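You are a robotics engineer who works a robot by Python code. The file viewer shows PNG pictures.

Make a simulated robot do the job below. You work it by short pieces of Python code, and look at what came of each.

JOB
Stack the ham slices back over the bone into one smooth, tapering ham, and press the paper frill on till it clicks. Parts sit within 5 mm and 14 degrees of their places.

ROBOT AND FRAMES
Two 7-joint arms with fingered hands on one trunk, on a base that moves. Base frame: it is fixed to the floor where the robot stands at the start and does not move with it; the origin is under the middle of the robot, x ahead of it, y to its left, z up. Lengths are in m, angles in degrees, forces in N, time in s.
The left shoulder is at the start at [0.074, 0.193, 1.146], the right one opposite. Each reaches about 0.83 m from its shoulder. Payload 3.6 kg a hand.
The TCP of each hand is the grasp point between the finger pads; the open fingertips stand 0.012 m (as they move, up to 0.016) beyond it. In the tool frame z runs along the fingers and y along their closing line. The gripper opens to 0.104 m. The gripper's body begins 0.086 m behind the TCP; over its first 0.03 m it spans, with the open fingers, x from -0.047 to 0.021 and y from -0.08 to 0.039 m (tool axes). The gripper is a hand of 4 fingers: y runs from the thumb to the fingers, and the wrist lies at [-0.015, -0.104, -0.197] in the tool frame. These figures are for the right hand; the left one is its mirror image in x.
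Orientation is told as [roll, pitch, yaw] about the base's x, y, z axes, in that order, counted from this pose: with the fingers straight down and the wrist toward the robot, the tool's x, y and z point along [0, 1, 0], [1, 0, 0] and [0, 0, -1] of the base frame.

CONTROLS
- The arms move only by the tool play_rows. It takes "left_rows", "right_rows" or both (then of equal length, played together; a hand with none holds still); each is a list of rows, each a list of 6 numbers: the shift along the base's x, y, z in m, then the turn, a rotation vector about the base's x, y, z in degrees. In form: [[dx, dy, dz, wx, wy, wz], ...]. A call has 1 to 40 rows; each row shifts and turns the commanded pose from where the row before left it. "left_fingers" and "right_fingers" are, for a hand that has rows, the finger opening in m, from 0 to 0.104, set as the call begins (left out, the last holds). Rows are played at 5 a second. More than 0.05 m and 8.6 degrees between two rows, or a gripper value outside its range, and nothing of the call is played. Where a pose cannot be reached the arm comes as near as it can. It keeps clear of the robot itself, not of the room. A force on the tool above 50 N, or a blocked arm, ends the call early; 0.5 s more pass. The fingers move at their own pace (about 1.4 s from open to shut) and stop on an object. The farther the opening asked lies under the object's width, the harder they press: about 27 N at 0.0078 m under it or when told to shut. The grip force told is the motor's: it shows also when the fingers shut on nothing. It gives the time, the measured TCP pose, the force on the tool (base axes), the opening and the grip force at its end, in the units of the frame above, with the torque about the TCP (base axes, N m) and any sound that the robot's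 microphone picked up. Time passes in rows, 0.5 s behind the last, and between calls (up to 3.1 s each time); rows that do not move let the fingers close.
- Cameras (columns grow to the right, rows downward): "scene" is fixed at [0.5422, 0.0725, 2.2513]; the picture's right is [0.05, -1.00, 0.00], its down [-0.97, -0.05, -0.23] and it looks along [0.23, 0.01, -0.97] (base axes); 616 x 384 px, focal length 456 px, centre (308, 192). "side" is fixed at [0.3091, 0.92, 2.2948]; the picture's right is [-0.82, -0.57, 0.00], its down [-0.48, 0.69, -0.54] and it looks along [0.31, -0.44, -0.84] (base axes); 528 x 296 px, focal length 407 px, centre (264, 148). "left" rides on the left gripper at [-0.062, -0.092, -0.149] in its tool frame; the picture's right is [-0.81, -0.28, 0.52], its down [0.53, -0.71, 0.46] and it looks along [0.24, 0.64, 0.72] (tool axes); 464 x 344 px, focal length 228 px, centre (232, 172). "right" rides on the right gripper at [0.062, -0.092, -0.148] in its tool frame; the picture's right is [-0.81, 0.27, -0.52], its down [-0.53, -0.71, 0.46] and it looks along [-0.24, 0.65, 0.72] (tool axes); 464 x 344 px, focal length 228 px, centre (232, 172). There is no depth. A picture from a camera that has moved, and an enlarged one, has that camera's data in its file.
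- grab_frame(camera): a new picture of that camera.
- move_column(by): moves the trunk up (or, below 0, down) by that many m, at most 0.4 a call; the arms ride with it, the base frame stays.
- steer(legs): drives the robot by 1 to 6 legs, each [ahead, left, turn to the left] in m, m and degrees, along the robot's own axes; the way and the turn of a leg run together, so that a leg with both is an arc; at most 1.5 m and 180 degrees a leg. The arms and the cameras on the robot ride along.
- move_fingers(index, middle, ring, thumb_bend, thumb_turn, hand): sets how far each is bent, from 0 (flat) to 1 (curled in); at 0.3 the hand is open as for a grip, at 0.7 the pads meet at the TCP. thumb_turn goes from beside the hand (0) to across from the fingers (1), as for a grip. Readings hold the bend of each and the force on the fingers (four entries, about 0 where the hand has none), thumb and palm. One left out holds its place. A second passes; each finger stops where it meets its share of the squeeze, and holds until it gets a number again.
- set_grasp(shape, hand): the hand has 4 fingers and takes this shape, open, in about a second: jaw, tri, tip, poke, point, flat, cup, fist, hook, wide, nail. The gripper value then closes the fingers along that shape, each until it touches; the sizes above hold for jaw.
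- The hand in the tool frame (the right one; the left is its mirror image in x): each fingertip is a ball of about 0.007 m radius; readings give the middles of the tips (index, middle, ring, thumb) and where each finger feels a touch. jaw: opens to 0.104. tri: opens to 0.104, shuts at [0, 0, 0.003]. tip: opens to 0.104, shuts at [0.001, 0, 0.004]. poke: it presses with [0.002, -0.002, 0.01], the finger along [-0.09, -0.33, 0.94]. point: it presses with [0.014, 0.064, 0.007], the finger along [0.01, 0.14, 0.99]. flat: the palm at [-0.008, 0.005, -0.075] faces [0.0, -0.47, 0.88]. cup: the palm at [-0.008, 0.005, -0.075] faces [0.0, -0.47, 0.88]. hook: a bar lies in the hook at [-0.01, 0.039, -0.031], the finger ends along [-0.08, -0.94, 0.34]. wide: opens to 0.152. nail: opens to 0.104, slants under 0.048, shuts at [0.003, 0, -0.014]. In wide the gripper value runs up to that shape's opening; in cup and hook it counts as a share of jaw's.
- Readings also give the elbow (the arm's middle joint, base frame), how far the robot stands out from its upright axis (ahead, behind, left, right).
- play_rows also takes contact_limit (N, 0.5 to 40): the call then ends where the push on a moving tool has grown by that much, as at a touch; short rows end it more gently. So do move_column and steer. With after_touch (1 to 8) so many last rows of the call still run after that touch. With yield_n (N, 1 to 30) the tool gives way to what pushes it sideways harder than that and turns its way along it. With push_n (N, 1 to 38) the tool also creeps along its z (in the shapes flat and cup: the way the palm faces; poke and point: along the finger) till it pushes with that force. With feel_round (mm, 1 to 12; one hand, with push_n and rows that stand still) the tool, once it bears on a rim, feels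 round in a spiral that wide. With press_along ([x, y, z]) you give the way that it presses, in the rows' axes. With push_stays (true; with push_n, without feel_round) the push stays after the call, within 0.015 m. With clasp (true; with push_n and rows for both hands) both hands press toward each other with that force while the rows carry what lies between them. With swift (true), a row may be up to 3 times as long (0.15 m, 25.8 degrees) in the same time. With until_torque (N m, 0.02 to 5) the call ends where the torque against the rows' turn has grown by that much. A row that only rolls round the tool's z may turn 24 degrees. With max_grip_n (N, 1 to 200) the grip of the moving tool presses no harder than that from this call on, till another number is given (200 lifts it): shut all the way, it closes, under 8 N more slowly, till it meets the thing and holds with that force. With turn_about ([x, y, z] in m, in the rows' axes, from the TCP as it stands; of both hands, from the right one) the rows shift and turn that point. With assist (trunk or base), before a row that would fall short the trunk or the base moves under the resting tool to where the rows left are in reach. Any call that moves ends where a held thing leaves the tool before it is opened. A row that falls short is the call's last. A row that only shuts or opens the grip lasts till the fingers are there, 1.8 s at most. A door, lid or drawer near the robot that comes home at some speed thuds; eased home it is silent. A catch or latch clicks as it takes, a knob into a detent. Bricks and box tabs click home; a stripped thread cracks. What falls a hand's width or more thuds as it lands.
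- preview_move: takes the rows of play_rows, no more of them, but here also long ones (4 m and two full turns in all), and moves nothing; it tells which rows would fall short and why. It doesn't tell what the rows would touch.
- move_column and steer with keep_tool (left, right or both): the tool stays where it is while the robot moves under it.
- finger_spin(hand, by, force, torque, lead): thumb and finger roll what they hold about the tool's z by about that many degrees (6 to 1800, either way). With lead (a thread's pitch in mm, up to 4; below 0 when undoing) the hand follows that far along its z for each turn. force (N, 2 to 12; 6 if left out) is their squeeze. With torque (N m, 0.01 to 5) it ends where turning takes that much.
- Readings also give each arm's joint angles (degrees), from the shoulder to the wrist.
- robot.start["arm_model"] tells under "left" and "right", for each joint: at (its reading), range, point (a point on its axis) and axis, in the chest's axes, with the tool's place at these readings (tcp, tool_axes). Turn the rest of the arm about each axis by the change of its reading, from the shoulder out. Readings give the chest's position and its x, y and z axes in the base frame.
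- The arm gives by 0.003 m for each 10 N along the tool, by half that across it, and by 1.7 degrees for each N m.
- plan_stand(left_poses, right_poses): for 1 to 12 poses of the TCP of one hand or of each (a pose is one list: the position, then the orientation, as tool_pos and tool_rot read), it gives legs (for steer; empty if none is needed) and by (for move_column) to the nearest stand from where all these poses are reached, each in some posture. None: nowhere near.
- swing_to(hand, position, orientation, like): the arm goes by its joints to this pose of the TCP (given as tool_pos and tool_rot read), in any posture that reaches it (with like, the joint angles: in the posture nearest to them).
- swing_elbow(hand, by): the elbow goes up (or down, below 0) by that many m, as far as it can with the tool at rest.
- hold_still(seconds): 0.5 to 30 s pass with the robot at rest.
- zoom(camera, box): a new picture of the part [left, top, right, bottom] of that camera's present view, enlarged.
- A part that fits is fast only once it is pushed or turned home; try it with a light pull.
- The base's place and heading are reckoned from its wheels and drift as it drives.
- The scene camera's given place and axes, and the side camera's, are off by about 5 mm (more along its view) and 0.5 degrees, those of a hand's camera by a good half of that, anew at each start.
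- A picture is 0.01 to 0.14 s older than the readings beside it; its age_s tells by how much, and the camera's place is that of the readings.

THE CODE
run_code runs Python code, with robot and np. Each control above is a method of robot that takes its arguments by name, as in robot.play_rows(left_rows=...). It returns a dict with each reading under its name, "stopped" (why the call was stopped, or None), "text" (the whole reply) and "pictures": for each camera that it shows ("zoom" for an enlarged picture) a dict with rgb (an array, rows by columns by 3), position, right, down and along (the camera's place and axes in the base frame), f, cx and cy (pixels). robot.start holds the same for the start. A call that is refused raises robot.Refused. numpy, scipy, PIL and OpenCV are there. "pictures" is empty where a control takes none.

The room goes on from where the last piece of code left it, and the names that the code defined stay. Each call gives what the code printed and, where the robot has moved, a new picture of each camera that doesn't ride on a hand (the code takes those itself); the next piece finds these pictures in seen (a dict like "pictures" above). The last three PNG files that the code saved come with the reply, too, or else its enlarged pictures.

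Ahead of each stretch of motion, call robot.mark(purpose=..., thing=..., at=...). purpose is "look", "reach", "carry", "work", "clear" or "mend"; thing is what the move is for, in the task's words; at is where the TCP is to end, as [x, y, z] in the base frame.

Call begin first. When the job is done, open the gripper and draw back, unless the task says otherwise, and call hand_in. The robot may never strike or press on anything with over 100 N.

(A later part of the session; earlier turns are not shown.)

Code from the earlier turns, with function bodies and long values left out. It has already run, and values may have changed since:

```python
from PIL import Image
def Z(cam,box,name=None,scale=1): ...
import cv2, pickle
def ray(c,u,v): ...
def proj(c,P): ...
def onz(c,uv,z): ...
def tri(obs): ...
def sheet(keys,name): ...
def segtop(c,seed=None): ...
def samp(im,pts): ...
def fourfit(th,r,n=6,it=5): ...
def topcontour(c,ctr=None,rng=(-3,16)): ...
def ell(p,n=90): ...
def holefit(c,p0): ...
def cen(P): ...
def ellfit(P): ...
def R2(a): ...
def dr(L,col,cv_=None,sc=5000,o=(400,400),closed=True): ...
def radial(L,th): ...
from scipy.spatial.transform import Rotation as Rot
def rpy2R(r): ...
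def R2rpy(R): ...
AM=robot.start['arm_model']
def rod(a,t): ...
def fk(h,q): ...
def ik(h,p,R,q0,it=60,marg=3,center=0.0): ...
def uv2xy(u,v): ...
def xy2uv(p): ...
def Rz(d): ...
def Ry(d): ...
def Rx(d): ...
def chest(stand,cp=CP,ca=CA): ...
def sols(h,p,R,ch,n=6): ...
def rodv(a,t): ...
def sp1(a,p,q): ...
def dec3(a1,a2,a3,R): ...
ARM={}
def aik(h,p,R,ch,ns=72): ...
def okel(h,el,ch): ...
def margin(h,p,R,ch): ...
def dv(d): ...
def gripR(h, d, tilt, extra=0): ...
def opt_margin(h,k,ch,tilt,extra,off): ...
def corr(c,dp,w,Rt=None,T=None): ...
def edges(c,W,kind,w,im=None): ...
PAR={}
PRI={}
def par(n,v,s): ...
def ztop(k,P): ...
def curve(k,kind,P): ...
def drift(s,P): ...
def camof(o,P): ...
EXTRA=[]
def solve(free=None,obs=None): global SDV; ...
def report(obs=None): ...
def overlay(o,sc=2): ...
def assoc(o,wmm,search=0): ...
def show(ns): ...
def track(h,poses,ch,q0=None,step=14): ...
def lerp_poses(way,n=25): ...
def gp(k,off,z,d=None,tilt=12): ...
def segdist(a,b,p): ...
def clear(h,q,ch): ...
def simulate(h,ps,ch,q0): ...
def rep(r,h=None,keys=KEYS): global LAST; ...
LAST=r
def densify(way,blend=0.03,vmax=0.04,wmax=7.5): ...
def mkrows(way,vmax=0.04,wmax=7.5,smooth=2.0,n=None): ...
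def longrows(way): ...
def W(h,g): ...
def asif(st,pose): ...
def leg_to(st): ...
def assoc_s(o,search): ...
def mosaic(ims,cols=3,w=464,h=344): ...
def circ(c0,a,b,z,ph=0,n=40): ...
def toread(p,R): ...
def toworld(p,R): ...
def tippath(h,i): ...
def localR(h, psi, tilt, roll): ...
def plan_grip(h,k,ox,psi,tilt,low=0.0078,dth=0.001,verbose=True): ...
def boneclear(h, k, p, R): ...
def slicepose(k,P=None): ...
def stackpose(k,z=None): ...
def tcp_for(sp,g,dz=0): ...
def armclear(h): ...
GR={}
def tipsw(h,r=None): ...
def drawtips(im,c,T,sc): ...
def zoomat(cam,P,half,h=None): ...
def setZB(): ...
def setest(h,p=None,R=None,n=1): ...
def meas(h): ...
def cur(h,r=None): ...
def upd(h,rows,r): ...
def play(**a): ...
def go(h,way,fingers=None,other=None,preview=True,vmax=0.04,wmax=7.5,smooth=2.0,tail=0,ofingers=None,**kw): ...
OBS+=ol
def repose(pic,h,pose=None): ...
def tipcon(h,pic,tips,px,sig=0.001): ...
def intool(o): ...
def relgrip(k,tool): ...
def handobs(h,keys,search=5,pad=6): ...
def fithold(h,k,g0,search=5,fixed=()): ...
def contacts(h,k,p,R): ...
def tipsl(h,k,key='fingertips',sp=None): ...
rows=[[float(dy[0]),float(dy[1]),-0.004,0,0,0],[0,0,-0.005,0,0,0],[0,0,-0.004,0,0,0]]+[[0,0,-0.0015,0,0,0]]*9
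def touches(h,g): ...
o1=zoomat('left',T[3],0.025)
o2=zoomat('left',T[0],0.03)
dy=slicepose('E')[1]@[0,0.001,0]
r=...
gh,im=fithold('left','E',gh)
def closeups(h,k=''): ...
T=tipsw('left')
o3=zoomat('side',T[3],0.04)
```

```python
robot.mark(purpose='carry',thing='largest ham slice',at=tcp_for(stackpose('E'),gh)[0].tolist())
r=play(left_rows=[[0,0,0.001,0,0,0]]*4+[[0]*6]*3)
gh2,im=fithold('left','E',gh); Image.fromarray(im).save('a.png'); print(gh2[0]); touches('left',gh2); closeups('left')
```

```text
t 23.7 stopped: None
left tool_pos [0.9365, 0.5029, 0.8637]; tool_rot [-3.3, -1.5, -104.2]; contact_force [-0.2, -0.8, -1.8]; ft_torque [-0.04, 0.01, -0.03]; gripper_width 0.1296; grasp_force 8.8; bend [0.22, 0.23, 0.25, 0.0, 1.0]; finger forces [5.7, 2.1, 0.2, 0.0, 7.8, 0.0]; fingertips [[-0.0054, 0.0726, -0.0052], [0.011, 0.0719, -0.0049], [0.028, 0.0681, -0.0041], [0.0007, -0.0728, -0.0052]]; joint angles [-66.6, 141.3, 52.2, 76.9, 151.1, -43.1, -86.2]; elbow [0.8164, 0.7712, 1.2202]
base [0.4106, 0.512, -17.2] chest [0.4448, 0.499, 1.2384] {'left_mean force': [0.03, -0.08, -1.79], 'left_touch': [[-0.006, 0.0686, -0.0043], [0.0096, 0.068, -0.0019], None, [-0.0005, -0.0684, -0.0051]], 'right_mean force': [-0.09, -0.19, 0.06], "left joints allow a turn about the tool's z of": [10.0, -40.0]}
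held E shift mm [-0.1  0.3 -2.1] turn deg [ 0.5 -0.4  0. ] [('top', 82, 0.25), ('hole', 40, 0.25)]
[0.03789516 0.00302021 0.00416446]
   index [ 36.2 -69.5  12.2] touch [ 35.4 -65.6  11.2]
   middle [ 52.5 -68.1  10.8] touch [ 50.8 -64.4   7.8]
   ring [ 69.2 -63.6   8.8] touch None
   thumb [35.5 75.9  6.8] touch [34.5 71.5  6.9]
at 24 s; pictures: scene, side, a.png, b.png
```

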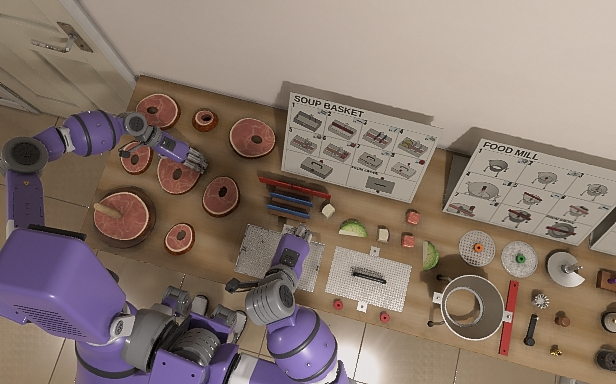

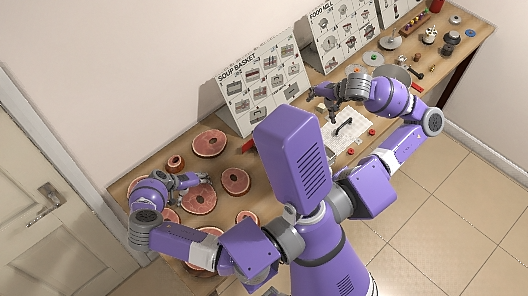

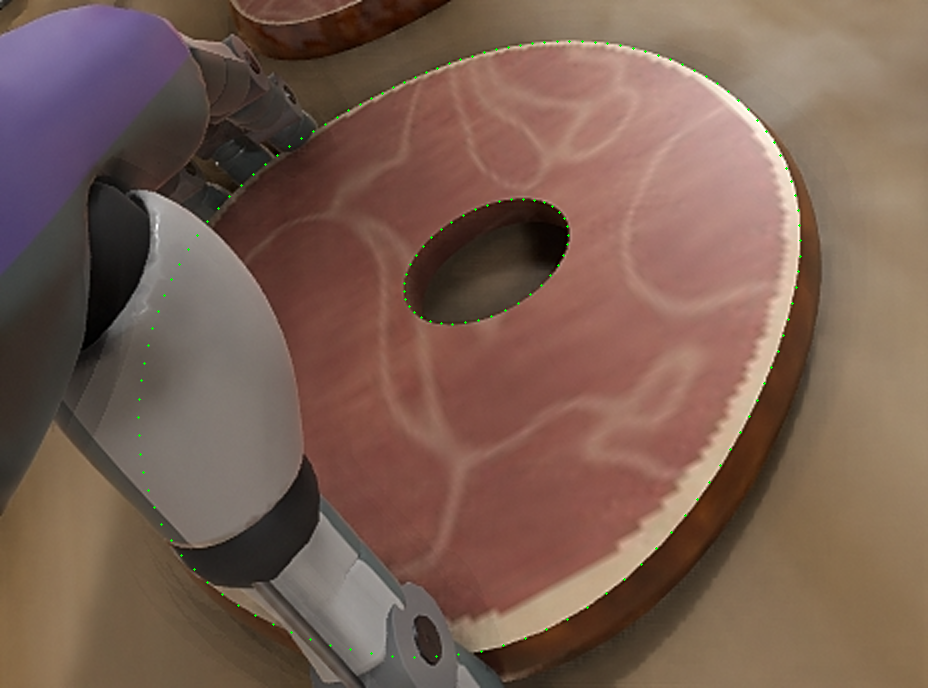

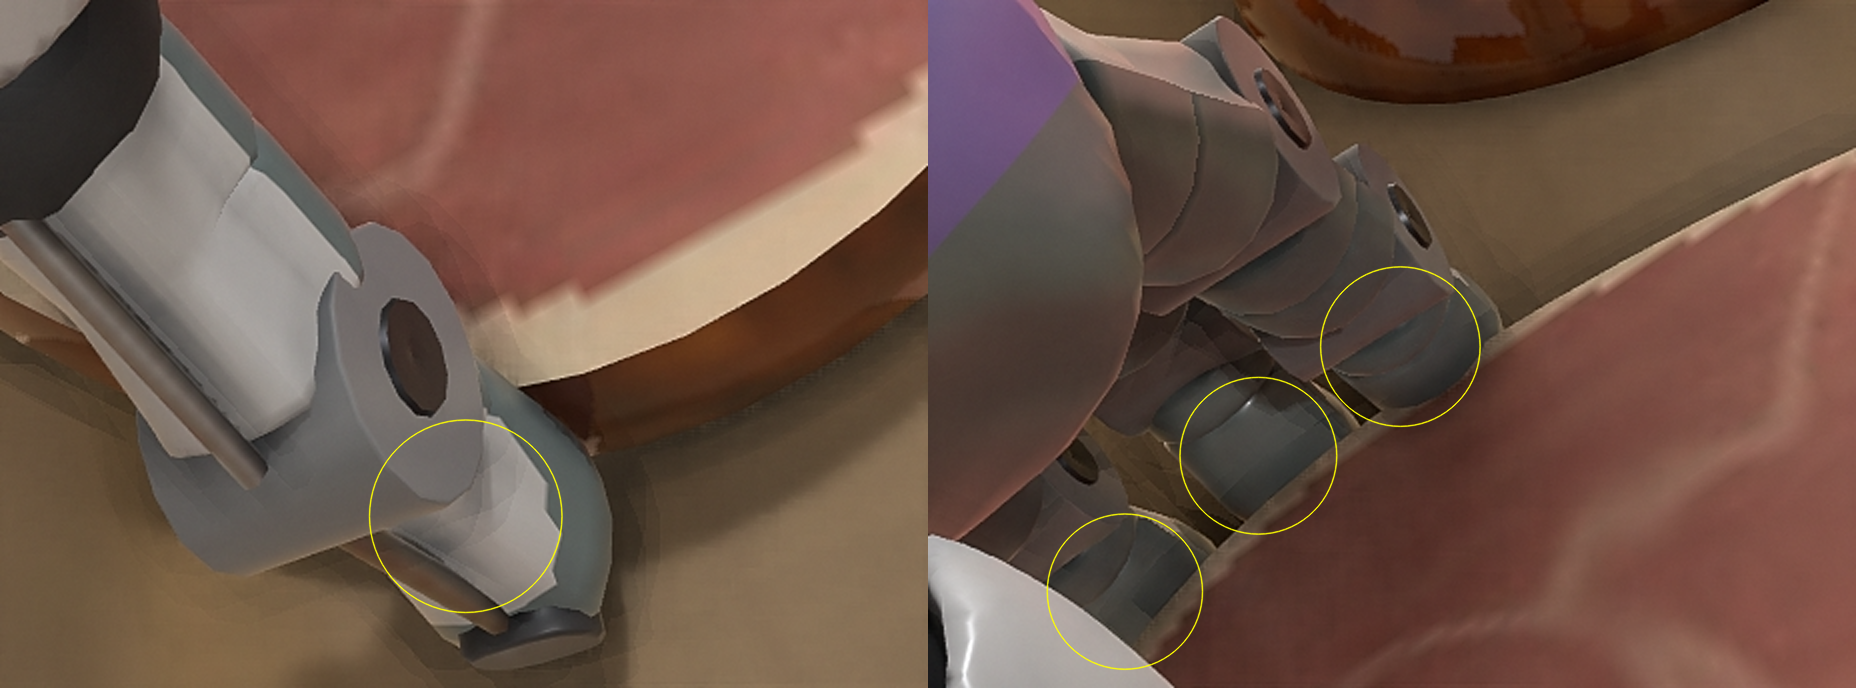

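```python
r=play(left_rows=[[0,0,0.0015,0,0,0]]*4+[[0]*6]*3)
gh3,im=fithold('left','E',gh2); Image.fromarray(im).save('a.png'); print(gh3[0]); touches('left',gh3); closeups('left')
```

```text
t 25.6 stopped: None
left tool_pos [0.9359, 0.5022, 0.8703]; tool_rot [-3.2, -1.5, -104.2]; contact_force [-0.1, 0.4, -1.7]; ft_torque [-0.03, -0.03, 0.03]; gripper_width 0.128; grasp_force 19.4; bend [0.23, 0.23, 0.26, 0.0, 1.0]; finger forces [10.1, 3.9, 1.4, 0.0, 15.9, 0.0]; fingertips [[-0.006, 0.0721, -0.0054], [0.0107, 0.0714, -0.0044], [0.0281, 0.0657, -0.0043], [-0.0013, -0.0717, -0.0045]]; joint angles [-65.6, 141.0, 52.0, 77.7, 150.9, -43.4, -85.5]; elbow [0.821, 0.7698, 1.226]
base [0.4106, 0.512, -17.2] chest [0.4449, 0.4991, 1.2384] {'left_mean force': [0.16, -0.07, -1.88], 'left_touch': [[-0.0066, 0.0666, -0.0032], [0.0098, 0.0669, -0.0012], [0.0264, 0.0615, -0.0013], [-0.0018, -0.0668, -0.0042]], 'right_mean force': [0.12, 0.21, -0.01], "left joints allow a turn about the tool's z of": [10.0, -40.0]}
held E shift mm [-0.3 -0.5 -3.6] turn deg [ 1.  -2.6  0.4] [('top', 64, 0.24), ('hole', 40, 0.21)]
[0.03850076 0.00337595 0.00591969]
   index [ 36.1 -68.5  15.5] touch [ 35.  -63.2  13.1]
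   middle [ 52.5 -67.3  12.6] touch [ 51.1 -63.    9.3]
   ring [ 69.6 -61.   10.3] touch [ 67.4 -57.    7.3]
   thumb [34.7 75.1  7. ] touch [34.4 70.2  7. ]
at 26 s; pictures: scene, side, a.png, b.png
```

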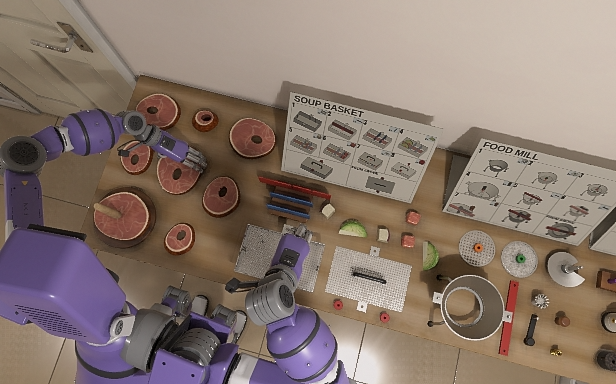

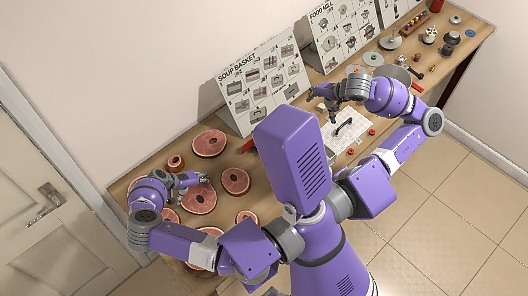

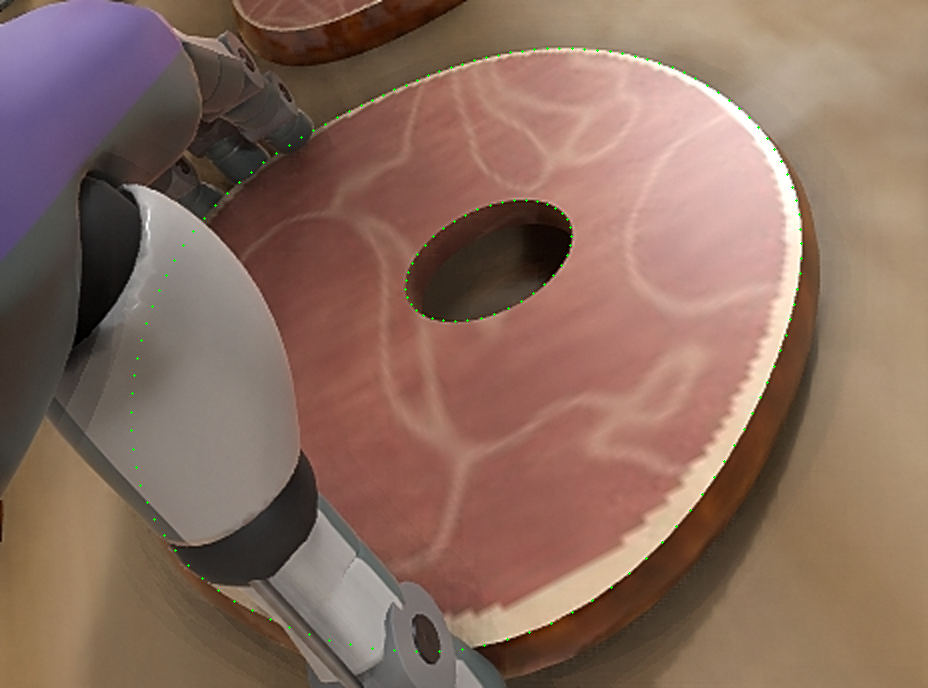

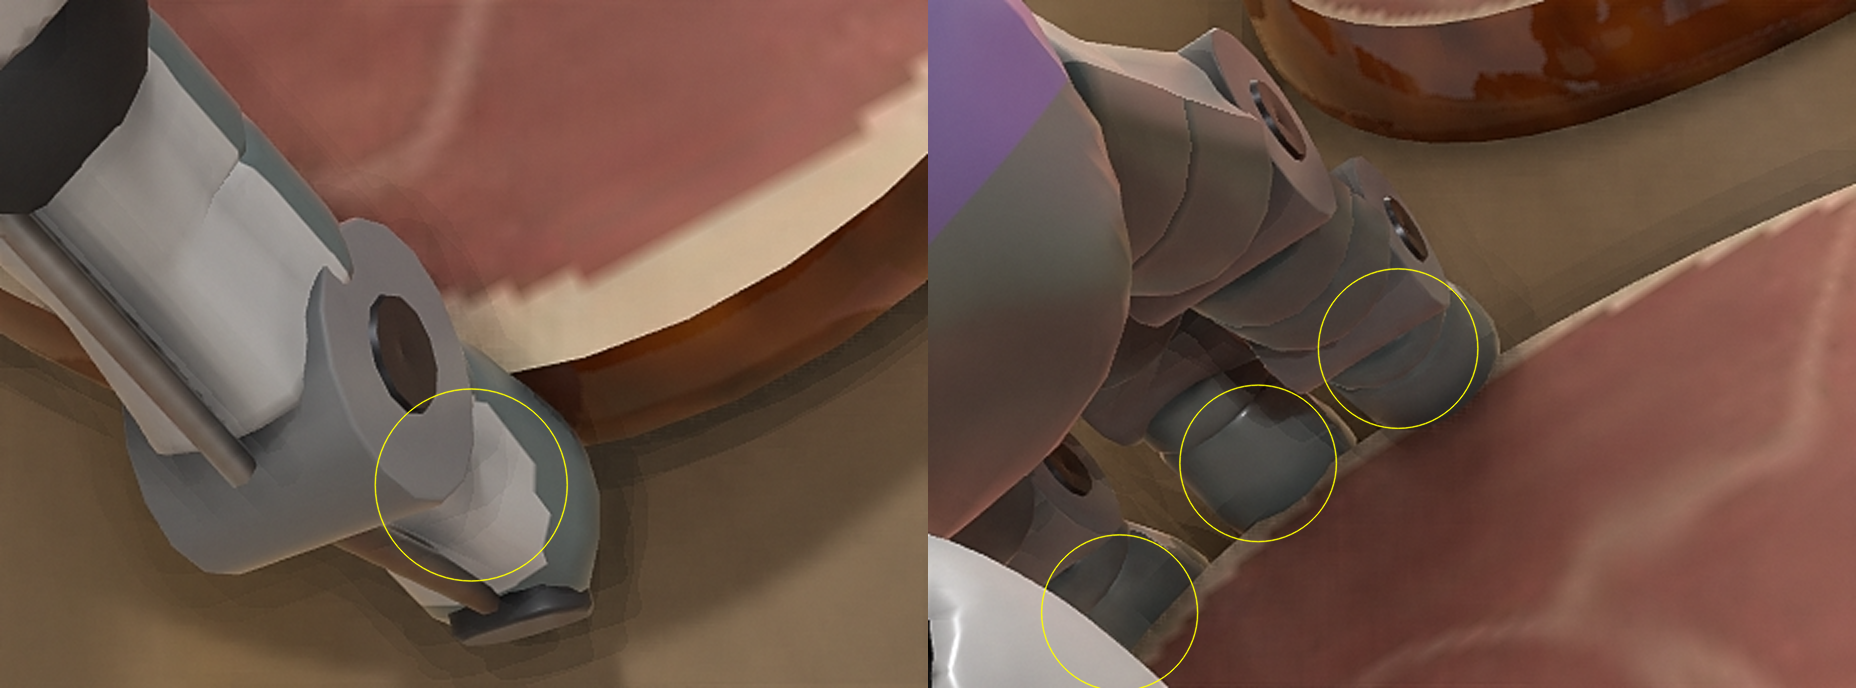

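```python
sp=slicepose('E'); tool=toworld(*cur('left')); Rs=tool[1]@gh3[1].T; ps=tool[0]-Rs@gh3[0]; print('slice origin height',ps[2]-sp[0][2],'normal',Rs[:,2].round(3))
tg=tcp_for((np.r_[ps[:2],sp[0][2]+0.011],sp[1]),gh3)
r=go('left',[tg],vmax=0.003,wmax=1,smooth=1,tail=5)
gh4,im=fithold('left','E',gh3); Image.fromarray(im).save('a.png'); print(gh4[0]); touches('left',gh4); closeups('left')
```

```text
slice origin height 0.00354380257149578 normal [-0.057 -0.009  0.998]
t 27.5 stopped: stopped in row 8 (left hand): the held thing left the tool; the commanded pose is now the measured one
left tool_pos [0.937, 0.503, 0.8794]; tool_rot [-6.0, -3.9, -105.1]; contact_force [0.7, 1.3, -0.4]; ft_torque [0.02, -0.02, 0.01]; gripper_width 0.1117; grasp_force 0.1; bend [0.29, 0.27, 0.26, 0.38, 0.98]; finger forces [0.1, 0.1, 0.1, 0.0, 0.0, 0.0]; fingertips [[-0.0058, 0.0598, 0.0022], [0.011, 0.0649, 0.0], [0.0272, 0.0651, -0.0028], [0.0002, -0.065, -0.001]]; joint angles [-67.0, 141.3, 54.5, 73.8, 153.4, -49.2, -87.2]; elbow [0.8191, 0.7734, 1.2186]
base [0.4106, 0.512, -17.2] chest [0.4448, 0.4991, 1.2383] {'left_mean force': [0.74, 0.86, 6.32], 'right_mean force': [0.38, 0.55, 0.32], "left joints allow a turn about the tool's z of": [10.0, -40.0], 'stopped in row 8 (left hand)': 'the held thing left the tool; the commanded pose is now the measured one'}
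  (estimate reset; reading-command mm [0.2 0.3 3.5] [-1.1 -0.  -0.1] )
5 rows; reading off target mm [0.2 0.3 3.5] deg [-1.14 -0.03 -0.1 ] arm-bone 0.122
held E shift mm [ 2.5 -9.4 -5. ] turn deg [ 1.3  3.6 -1.2] [('top', 35, 0.18), ('hole', 9, 1.34)]
[0.03499796 0.01373396 0.01278906]
   index [ 32.6 -46.3  15.4] touch None
   middle [ 49.7 -50.3  17.1] touch None
   ring [ 66.  -49.4  19.1] touch None
   thumb [31.5 78.5  8.9] touch None
at 28 s; pictures: scene, side, a.png, b.png
```

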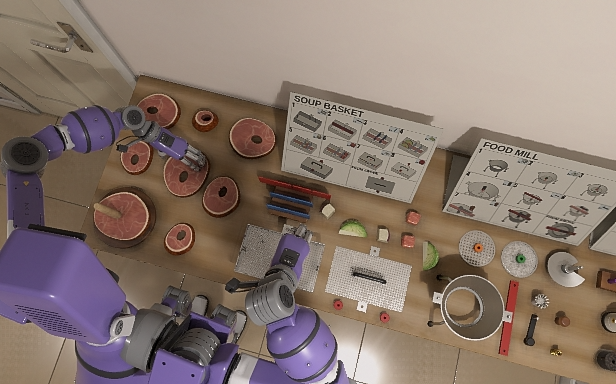

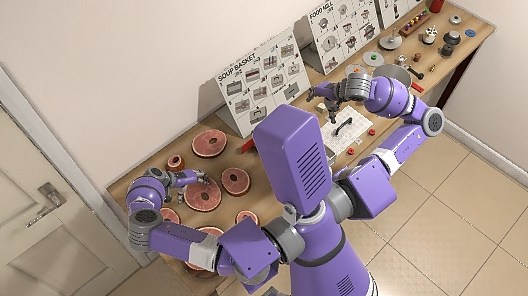

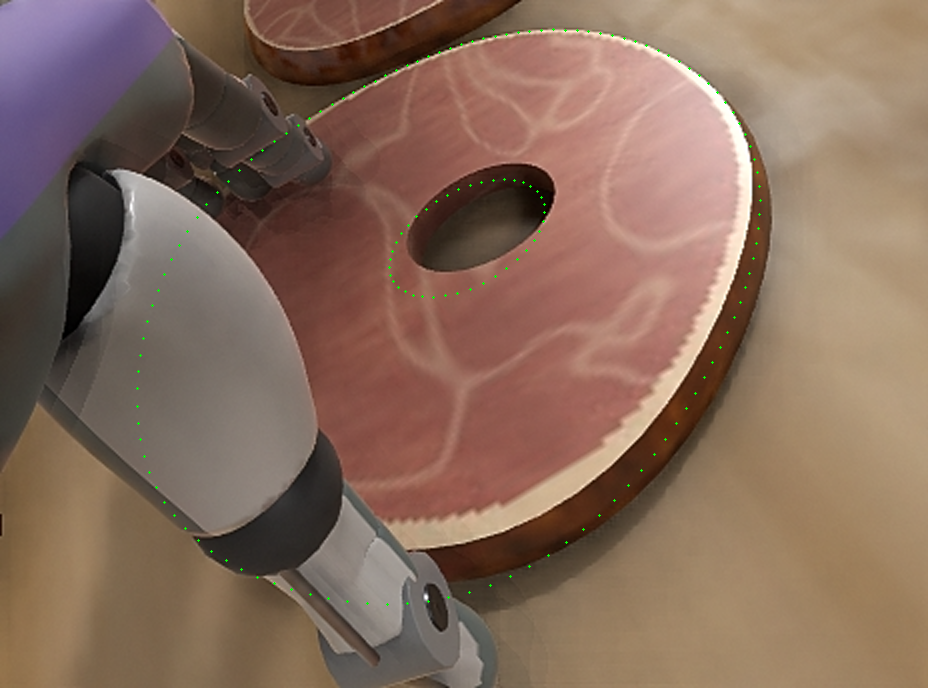

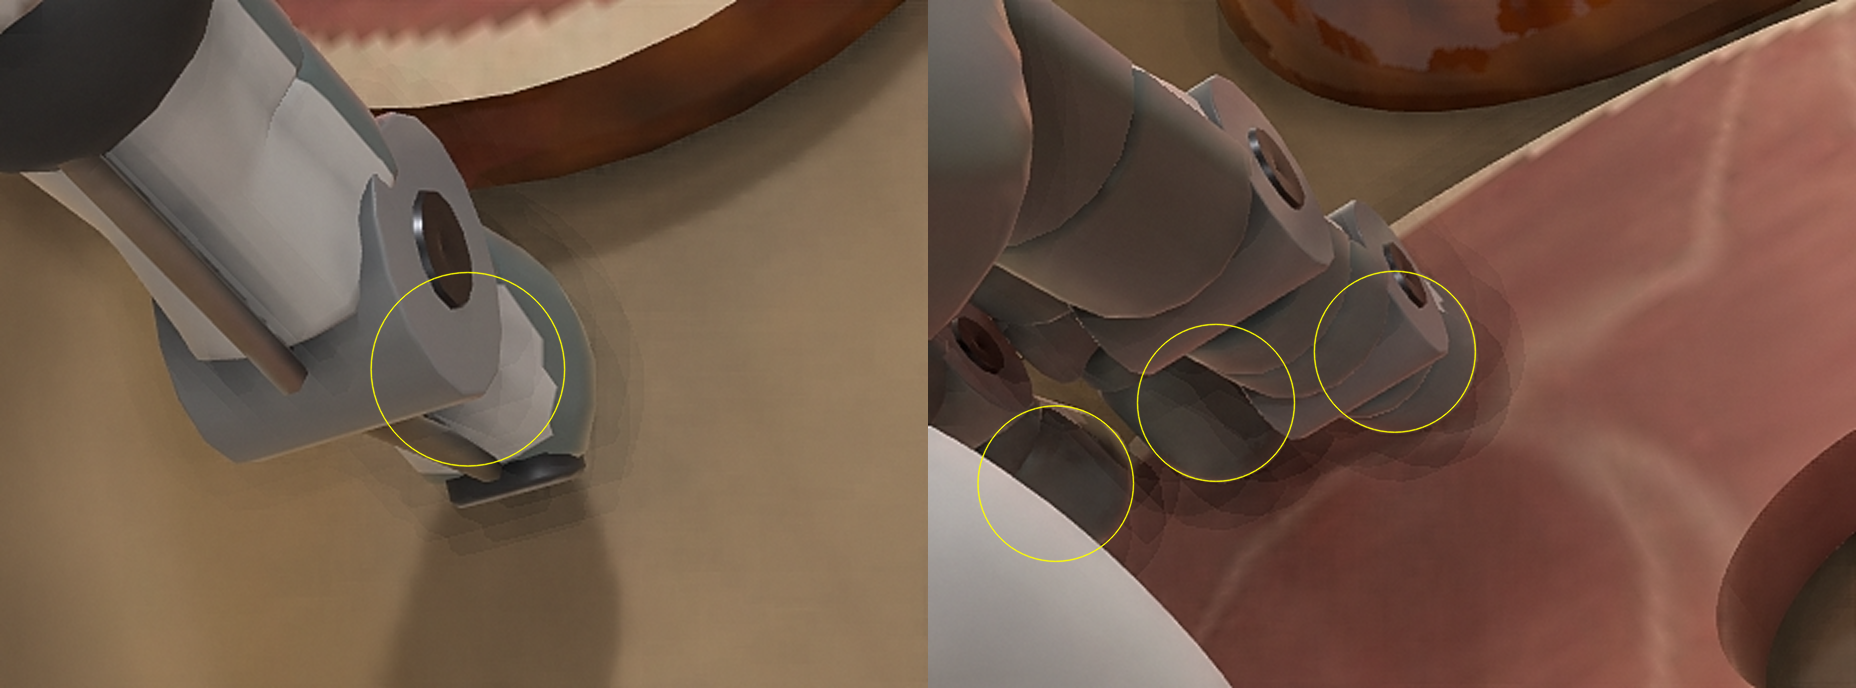

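```python
# freeze the calibration; slices are now located one by one
CAL={n:PAR[n].copy() for n in PAR}; OLD=list(OBS)
def locate(k,cams=('scene','side'),h=None,search=25,save=None):
    sp=slicepose(k)[0]+slicepose(k)[1]@[0.015,0,0.012]; obs=[]
    for cn in cams:
        o=zoomat(cn,sp,0.11); o['keys']=k; assoc_s(o,search); obs.append(o)
    PRI[k]=(PAR[k].copy(),np.array([.05,.05,.3])); solve2([k],obs)
    for w in (3,1.2):
        for o in obs: assoc(o,w)
        solve2([k],obs)
    report(obs); print(k,PAR[k][:2].round(4),np.degrees(PAR[k][2]).round(1))
    if save: Image.fromarray(np.hstack([cv2.resize(overlay(o),(924,576)) for o in obs])).save(save)
def solve2(free,obs):
    ex=list(EXTRA); EXTRA.clear(); solve(free=free,obs=obs); EXTRA.extend(ex)
locate('E',save='a.png')
T=tipsw('left'); p,R=cur('left')
oi=zoomat('left',T[0]-R[:,2]*0.018-R[:,1]*0.008,0.035); ot=zoomat('left',T[3]-R[:,2]*0.012,0.03); oh=zoomat('side',T.mean(0)+[0,0,.04],0.08)
Image.fromarray(np.hstack([drawtips(overlay(o),camof(o,PAR),T,2) for o in(ot,oi)])).save('b.png');Image.fromarray(drawtips(overlay(oh,3),camof(oh,PAR),T,3)).save('c.png')
```

```text
scene [('Et', 88, 0.17), ('Eh', 40, 0.16)]
side [('Et', 93, 0.24), ('Eh', 40, 0.02)]
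E [0.8908 0.485 ] -16.0
at 28 s; pictures: a.png, b.png, c.png
```

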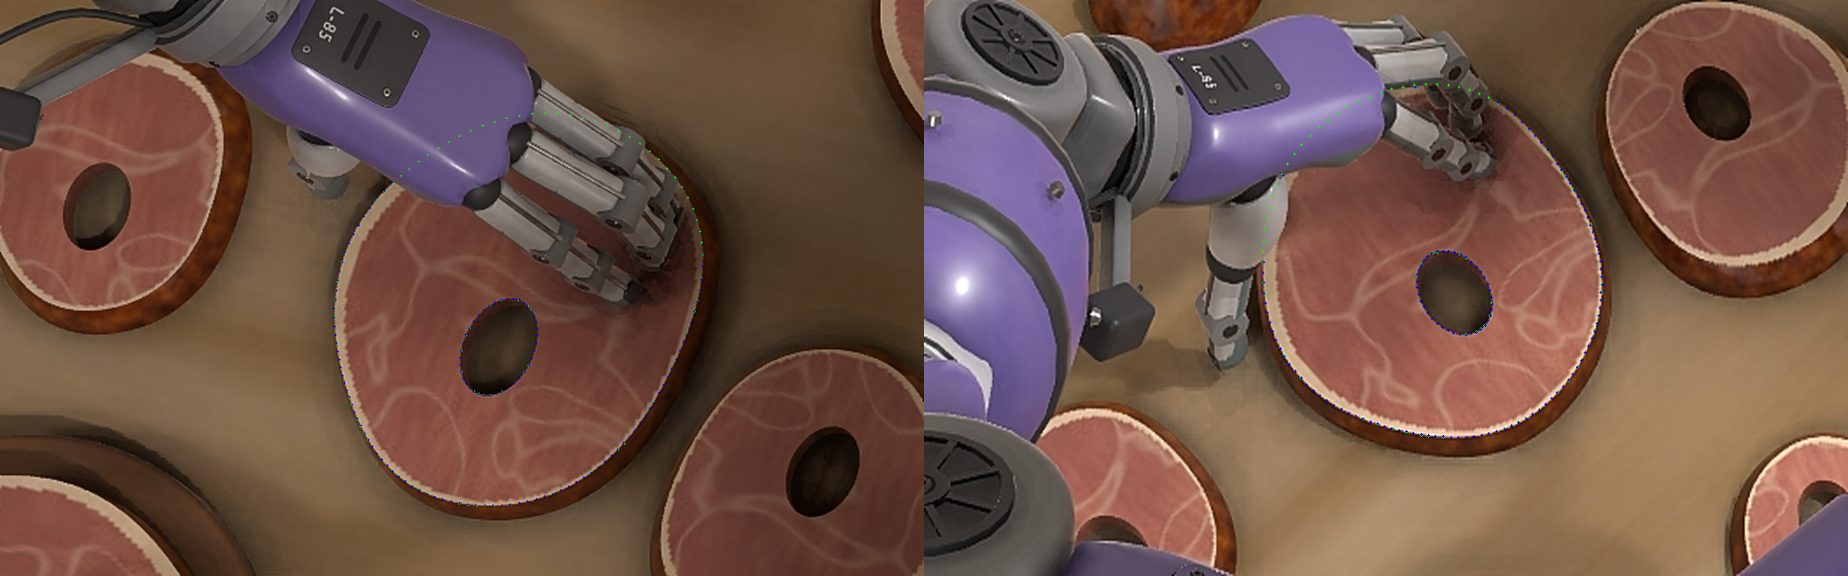

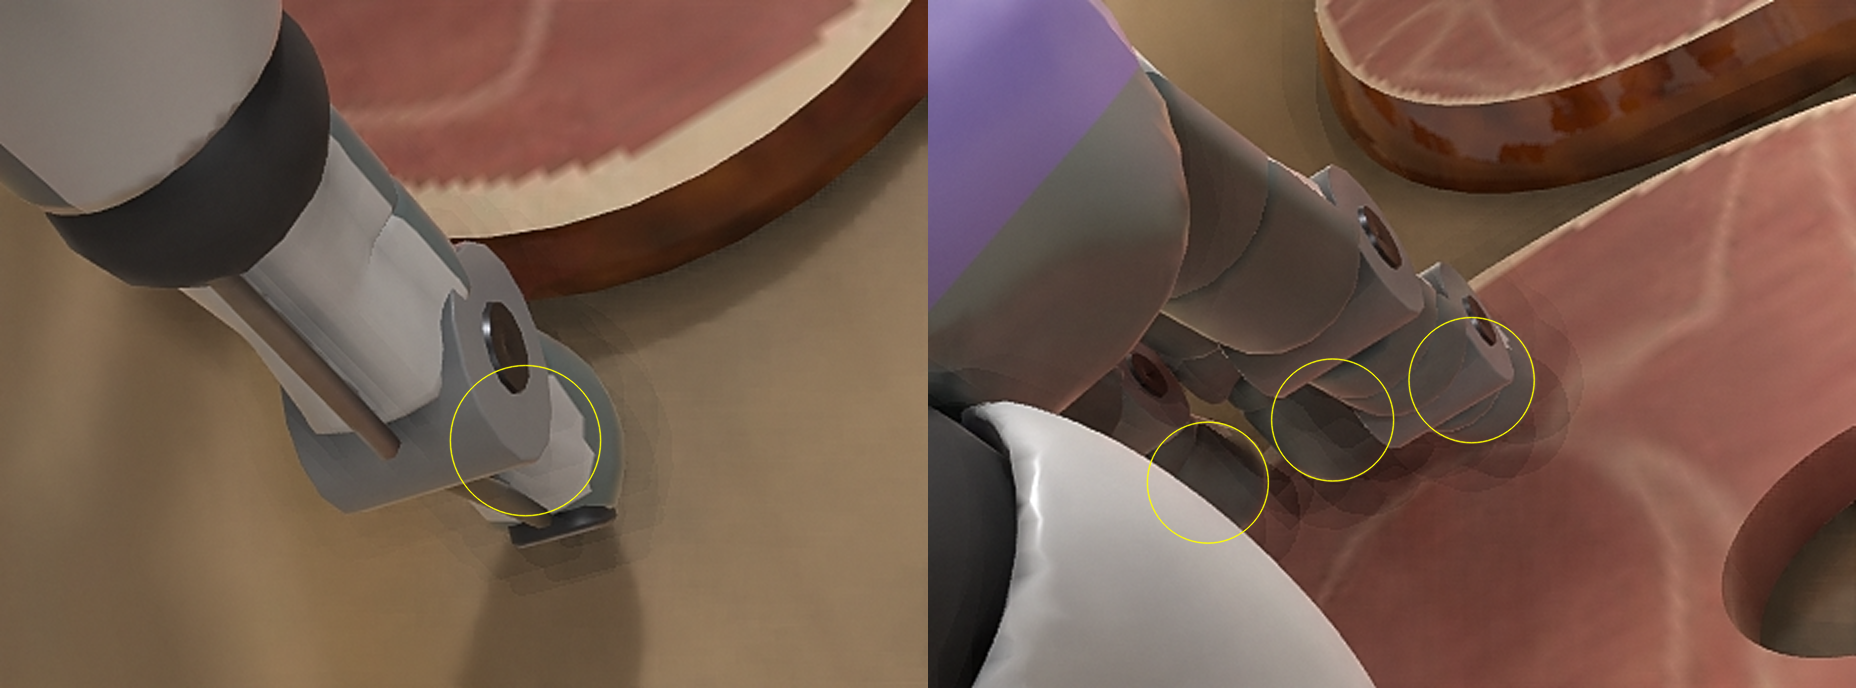

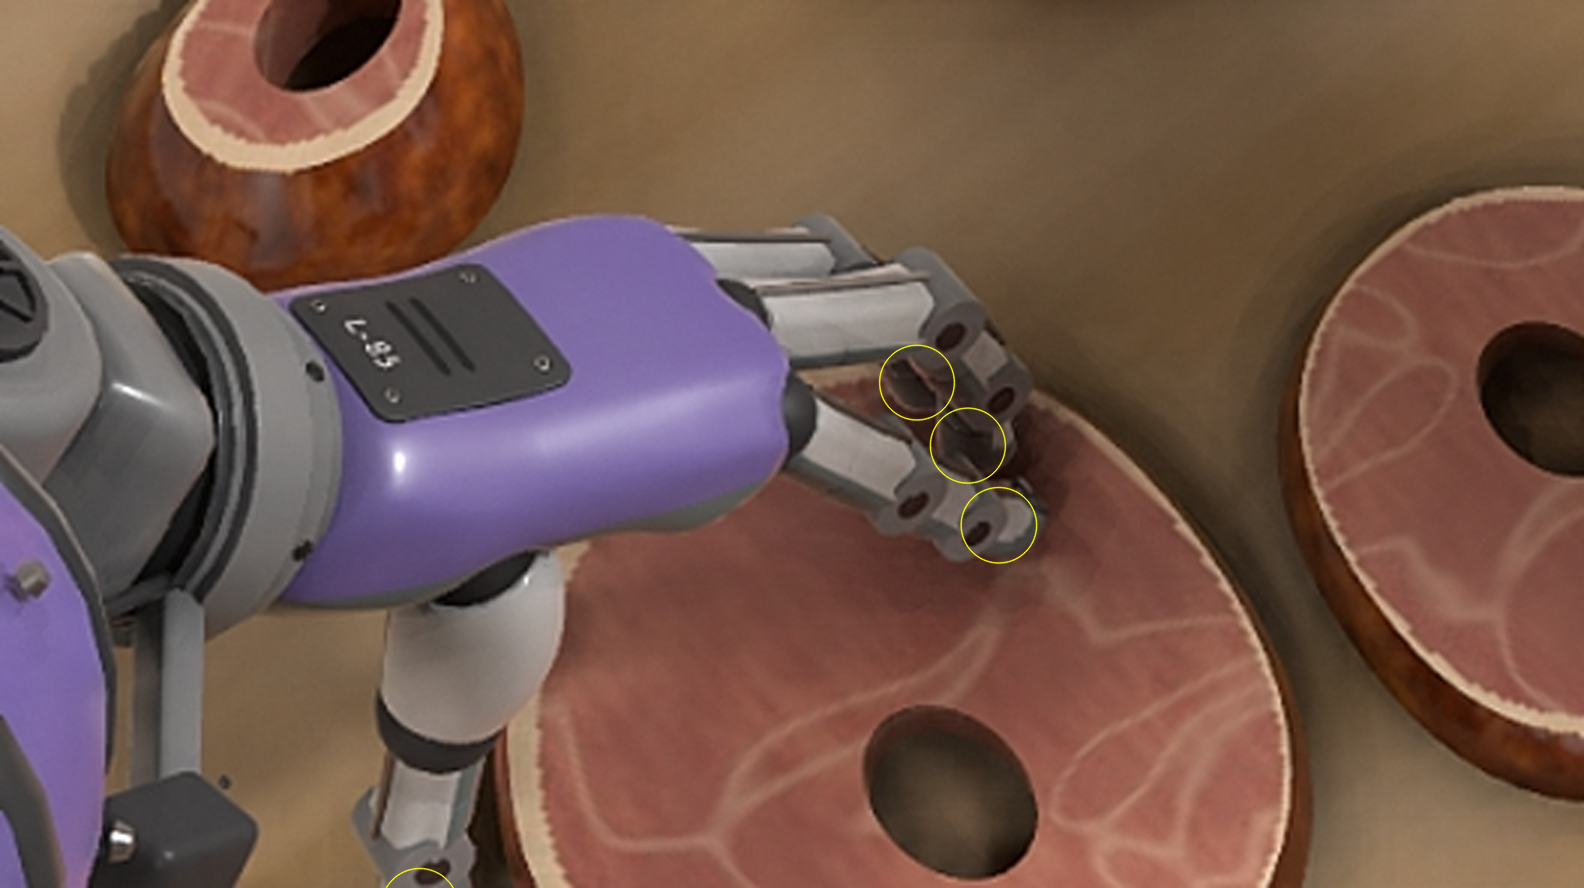

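```python
pw,Rw=toworld(*cur('left')); ci,ct,chh=camof(oi,PAR),camof(ot,PAR),camof(oh,PAR)
def tl(P): return (Rw.T@(P-pw)*1000).round(1)
for nm,a_,b_ in [('index PIP',(1381-928,237),(912,505)),('index DIP',(1480-928,320),(979,532))]:
    P,e=tri([(ci,a_[0]/2,a_[1]/2),(chh,b_[0]/3,b_[1]/3)]); print(nm,tl(P),np.round(e,4))
P,e=tri([(ct,508/2,347/2),(chh,431/3,873/3)]); print('thumb IP',tl(P),np.round(e,4))
def onx(c,u,v,x):
    o=Rw.T@(c['position']-pw); d=Rw.T@ray(c,u,v); return ((o+d*(x-o[0])/d[0])*1000).round(1)
print('middle PIP',onx(chh,952/3,336/3,0.003),'DIP',onx(chh,1001/3,400/3,0.0035))
print('thumb nail',onx(ct,563/2,527/2,0),'tips',LAST['left_fingertips'])
```

```text
index PIP [-15.5  44.7 -34.9] [0.0004 0.0004]
index DIP [-13.1  54.2 -10.3] [0.0005 0.0005]
thumb IP [ -9.  -61.4 -21.2] [0.0006 0.0006]
middle PIP [  3.   69.  -44.7] DIP [  3.5  72.4 -17.1]
thumb nail [  0.  -72.2   0.5] tips [[-0.0058, 0.0598, 0.0022], [0.011, 0.0649, 0.0], [0.0272, 0.0651, -0.0028], [0.0002, -0.065, -0.001]]
at 28 s; pictures: none, as the robot has not moved
```

```python
def plan_grip(h,k,ox,psi,tilt,low=0.0065,dth=0.0005,verbose=True,use=(1,2)):
    p=np.array([ox,0,0.003]); roll=0
    for _ in range(14):
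        R=localR(h,psi,tilt,roll); C=contacts(h,k,p,R); lf=min(C[i]['low'] for i in use)
        p[2]+=0.7*(low-min(lf,C[3]['low'])); roll+=0.7*np.degrees((C[3]['low']-lf-dth)/0.14)
        ym=(C[1]['tool'][1]+C[3]['tool'][1])/2; yv=R[:,1]*[1,1,0]; p+=0.7*ym*yv
    R=localR(h,psi,tilt,roll); C=contacts(h,k,p,R)
    if verbose:
        print(k,h,'p',(p*1000).round(1),'roll',round(roll,1),'R z',R[:,2].round(2),'bone clearance',round(boneclear(h,k,p,R)*1000,1))
        line=0.7*C[1]['pos']+0.3*C[2]['pos']-C[3]['pos']; line/=np.linalg.norm(line)
        for c,nm in zip(C,('index','middle','ring','thumb')):
            print('  ',nm,(c['pos']*1000).round(1),'tool',(c['tool']*1000).round(1),'off-line',round(np.degrees(np.arccos(abs(c['n']@line)))),'up',round(np.degrees(np.arcsin(c['n'][2]))),'gap',round(c['gap']*1000,1))
    return p,R
for ox,psi,tl_ in [(.031,0,9),(.031,-5,9),(.031,4,9),(.028,-3,11)]: plan_grip('left','E',ox,psi,tl_)
```

```text
E left p [31.   3.1  3.7] roll 2.0 R z [-0.16 -0.03 -0.99] bone clearance 3.0
   index [ 26.8 -70.   13.1] tool [-5.6 73.4 -6.2] off-line 15 up 15 gap 8.6
   middle [ 42.6 -70.1   9.1] tool [10.6 73.4 -4.7] off-line 15 up 15 gap 9.0
   ring [ 60.  -66.4   6.5] tool [28.2 69.8 -4.9] off-line 25 up 20 gap 14.4
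   thumb [31.4 76.6  7. ] tool [ -0.1 -73.3  -5.9] off-line 24 up 15 gap 11.5
E left p [31.2  2.5  4.1] roll 2.0 R z [-0.16 -0.02 -0.99] bone clearance 2.5
   index [ 20.7 -70.   13.6] tool [-5.6 73.4 -6.2] off-line 21 up 22 gap 8.9
   middle [ 36.4 -70.7   9. ] tool [10.6 72.7 -4.1] off-line 13 up 14 gap 9.8
   ring [ 54.  -68.5   6.5] tool [28.2 69.  -4.5] off-line 22 up 20 gap 15.3
   thumb [37.9 75.2  7. ] tool [ -0.1 -72.8  -5.5] off-line 24 up 16 gap 12.2
E left p [30.7  3.5  3.2] roll 1.9 R z [-0.15 -0.04 -0.99] bone clearance 2.9
   index [ 31.7 -70.   12.8] tool [-5.6 73.6 -6.4] off-line 18 up 18 gap 8.2
   middle [ 47.5 -69.2   9. ] tool [10.6 73.9 -5.1] off-line 20 up 21 gap 8.4
   ring [ 64.7 -64.6   6.5] tool [28.2 70.5 -5.4] off-line 23 up 19 gap 13.8
   thumb [26.2 77.6  7.1] tool [  0.1 -74.1  -6.4] off-line 24 up 16 gap 10.9
E left p [28.1  3.   3.9] roll 2.2 R z [-0.19 -0.03 -0.98] bone clearance 2.2
   index [ 20.5 -69.7  13.8] tool [-5.6 73.4 -6.2] off-line 25 up 24 gap 8.8
   middle [ 36.1 -70.7   9.2] tool [10.6 73.4 -4.7] off-line 17 up 17 gap 8.9
   ring [ 53.7 -68.6   6.5] tool [28.2 70.5 -5.4] off-line 24 up 20 gap 13.7
   thumb [32.6 76.7  7.1] tool [ -0.  -73.6  -6.1] off-line 21 up 16 gap 11.6
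at 28 s; pictures: none, as the robot has not moved
```

```python
GR['E']=plan_grip('left','E',.030,-3,9.5); sp=slicepose('E'); tg=tcp_for(sp,GR['E'])
robot.mark(purpose='mend',thing='largest ham slice',at=tg[0].tolist())
p,R=cur('left')
r=go('left',[(p+[0,0,0.003],R),tcp_for(sp,GR['E'],0.017),tcp_for(sp,GR['E'],0.002)],fingers=0.146,vmax=0.005,wmax=1.5,smooth=1,contact_limit=4)
gh,im=fithold('left','E',relgrip('E',toworld(*cur('left')))); Image.fromarray(im).save('a.png'); print(gh[0]-GR['E'][0],np.degrees(Rot.from_matrix(gh[1]@GR['E'][1].T).as_rotvec()).round(1)); touches('left',gh)
```

```text
E left p [30.1  3.   3.8] roll 2.1 R z [-0.17 -0.03 -0.99] bone clearance 2.4
   index [ 22.2 -69.8  13.5] tool [-5.6 73.4 -6.2] off-line 20 up 20 gap 8.7
   middle [ 37.9 -70.5   9.1] tool [10.6 73.2 -4.5] off-line 15 up 15 gap 9.2
   ring [ 55.5 -68.    6.5] tool [28.2 69.8 -4.9] off-line 22 up 21 gap 14.4
   thumb [34.4 76.1  6.9] tool [ -0.1 -73.1  -5.7] off-line 27 up 20 gap 11.9
NOT PLAYED left hand would fall short: row 9 (row 9: joint 1, 2 at its end (1 is at the shoulder); short by 0.006 m and 0.0 degrees; another posture of the arm reaches the last pose; with assist the robot looks for a place from which the rows are in reach)
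left fingertips at the last pose, as now bent (base frame): [[0.898, 0.429, 0.866], [0.913, 0.419, 0.865], [0.929, 0.414, 0.866], [0.944, 0.546, 0.864]]
held E shift mm [-0.9  0.8 -0.1] turn deg [ 0.  -0.  -0.1] [('top', 81, 0.25), ('hole', 40, 0.25)]
[0.01022884 0.02008978 0.01673422] [-2.  -3.5  3.4]
   index [ 35.  -36.8  23.1] touch None
   middle [ 52.  -41.7  23.9] touch None
   ring [ 68.4 -41.6  25. ] touch None
   thumb [40.  88.  17.1] touch None
at 28 s; pictures: scene, side, a.png
```

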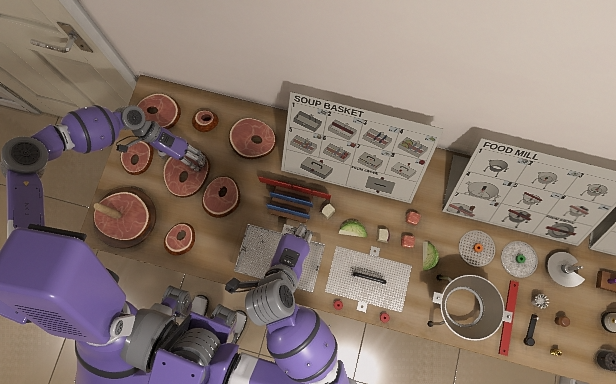

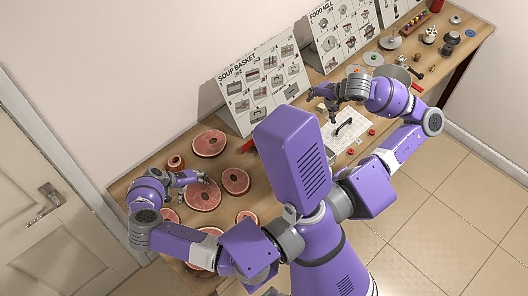

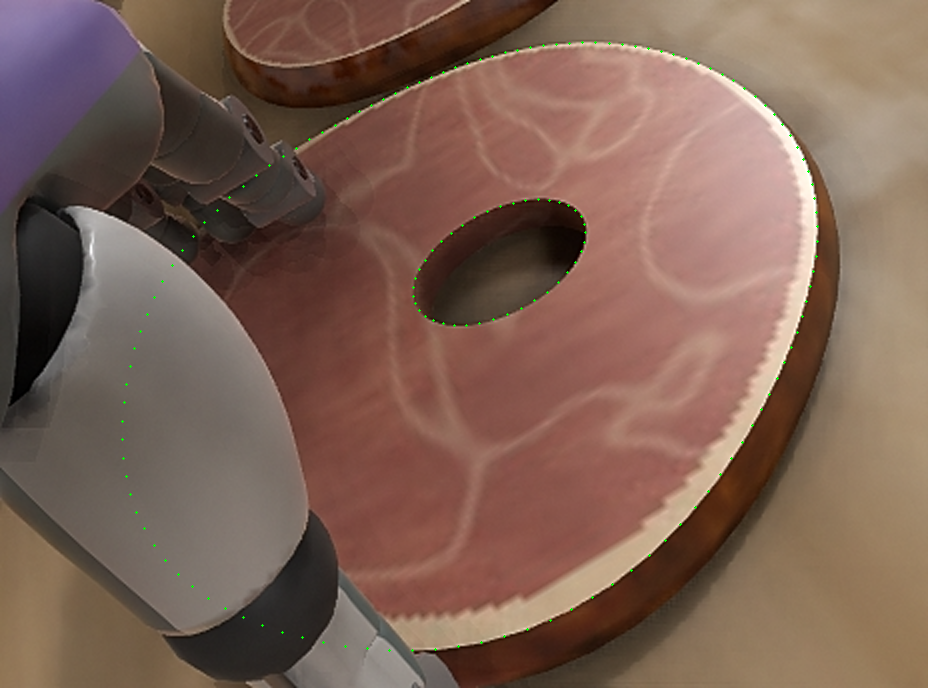

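```python
def chnow(): return np.array(LAST['chest position']),np.array(LAST['chest axes']).T
ch=chnow(); ARM['left']['rg']=np.array(AM['left']['range'])+np.array([-3,3])
for nm,pose in [('now',cur('left')),('grip',tg),('O up',tcp_for(stackpose('E',1.05),GR['E'])),('O down',tcp_for(stackpose('E'),GR['E'])),('C',tcp_for(slicepose('C'),GR['E']))]:
    Q,el,mg=aik('left',*pose,ch,48); print(nm)
    for q,e,m in zip(Q,el,mg):
        if e[2]>1.0 and q[4]>-20 and (q[1]>90 or nm=='grip'): print('  ',q.round(),e.round(2),round(m-3))
ARM['left']['rg']=np.array(AM['left']['range'])
```

```text
now
   [-66. 142.  53.  74. 155. -49. -88.] [0.82 0.77 1.22] 0
   [-62. 145.  44.  74. 165. -47. -94.] [0.82 0.76 1.24] -1
   [-62. 145.  44.  74. -15.  47.  86.] [0.82 0.76 1.24] 2
   [-59. 148.  36.  74.  -5.  46.  79.] [0.83 0.74 1.25] -1
grip
   [  61.   19.  -21.   70.   69. -100.  -68.] [0.74 0.7  1.01] 15
   [ 62.  23. -27.  70.  75. -96. -66.] [0.75 0.72 1.02] 19
   [ 65.  26. -35.  70.  81. -91. -66.] [0.76 0.73 1.04] 24
   [ 68.  29. -42.  70.  87. -87. -65.] [0.77 0.74 1.05] 28
   [ 71.  32. -50.  70.  93. -83. -65.] [0.77 0.75 1.06] 32
   [ 75.  35. -59.  70.  99. -78. -66.] [0.78 0.76 1.08] 37
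   [ 80.  37. -68.  70. 105. -74. -67.] [0.79 0.77 1.1 ] 41
   [ 85.  38. -77.  70. 112. -70. -68.] [0.8  0.77 1.12] 45
   [ 90.  38. -87.  70. 119. -65. -70.] [0.8  0.77 1.13] 45
   [ 95.  38. -96.  70. 126. -62. -73.] [0.81 0.77 1.15] 38
   [ 100.   38. -105.   70.  134.  -58.  -76.] [0.81 0.76 1.17] 30
   [ 105.   36. -115.   70.  142.  -55.  -80.] [0.82 0.76 1.19] 22
   [ 110.   34. -123.   70.  151.  -53.  -85.] [0.82 0.75 1.2 ] 13
   [ 114.   32. -132.   70.  160.  -51.  -90.] [0.83 0.73 1.22] 4
   [  59.   11.   -8.   70.   56. -108.  -72.] [0.73 0.67 1.  ] 7
   [  59.   15.  -14.   70.   62. -104.  -70.] [0.74 0.69 1.01] 11
   [ 117.   29. -140.   70.  -11.   50.   85.] [0.83 0.72 1.23] 7
   [ 120.   25. -147.   70.   -1.   49.   79.] [0.83 0.71 1.25] 0
   [120. -14. 147.  70.  80.  77.  42.] [0.79 0.53 1.25] 0
   [117. -17. 141.  70.  86.  82.  42.] [0.79 0.52 1.24] 6
   [114. -20. 133.  70.  92.  86.  42.] [0.78 0.5  1.22] 3
   [111. -23. 126.  70.  98.  91.  42.] [0.77 0.49 1.21] 0
   [107. -25. 118.  70. 104.  95.  43.] [0.77 0.49 1.19] -2
   [ 80. -26.  68.  70. 145. 117.  58.] [0.73 0.49 1.09] -3
   [-66. 148.  48.  70. 160. -51. -90.] [0.83 0.73 1.22] -1
O up
   [ -66.  124.   90.  121.  127. -111. -101.] [0.78 0.85 1.24] 0
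   [ -55.  125.   77.  121.  129. -106. -106.] [0.78 0.85 1.27] 9
   [ -45.  127.   64.  121.  131. -101. -110.] [0.78 0.84 1.3 ] 14
   [ -36.  130.   54.  121.  134.  -96. -115.] [0.77 0.83 1.33] 17
   [ -29.  135.   44.  121.  137.  -91. -120.] [0.77 0.82 1.36] 12
   [ -24.  139.   36.  121.  140.  -86. -125.] [0.76 0.8  1.39] 8
   [ -19.  145.   30.  121.  144.  -82. -130.] [0.75 0.78 1.41] 2
   [ -16.  150.   24.  121.  148.  -79. -136.] [0.74 0.76 1.43] -3
O down
   [ -69.  130.   65.  115.  111.  -90. -113.] [0.79 0.83 1.21] -3
   [ -61.  133.   55.  115.  115.  -84. -116.] [0.8  0.81 1.24] 5
   [ -55.  137.   46.  115.  119.  -78. -119.] [0.81 0.8  1.27] 10
   [ -49.  141.   38.  115.  123.  -73. -122.] [0.81 0.78 1.29] 6
   [ -45.  146.   31.  115.  128.  -68. -126.] [0.81 0.76 1.31] 1
C
at 28 s; pictures: none, as the robot has not moved
```

```python
for psi in (0,2,4,6,8):
    g=plan_grip('left','E',.031,psi,9,verbose=False)
    way=[cur('left'),tcp_for(sp,g,0.017),tcp_for(sp,g,-0.003),tcp_for(sp,g,0.12),tcp_for(stackpose('E',1.05),g),tcp_for(stackpose('E'),g),tcp_for(stackpose('E',1.05),g)]
    print(psi,robot.preview_move(left_rows=longrows(way))['text'].split('\n')[0])
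```

```text
0 every row is in reach
2 every row is in reach
4 every row is in reach
6 every row is in reach
8 every row is in reach
at 28 s; pictures: scene, side
```

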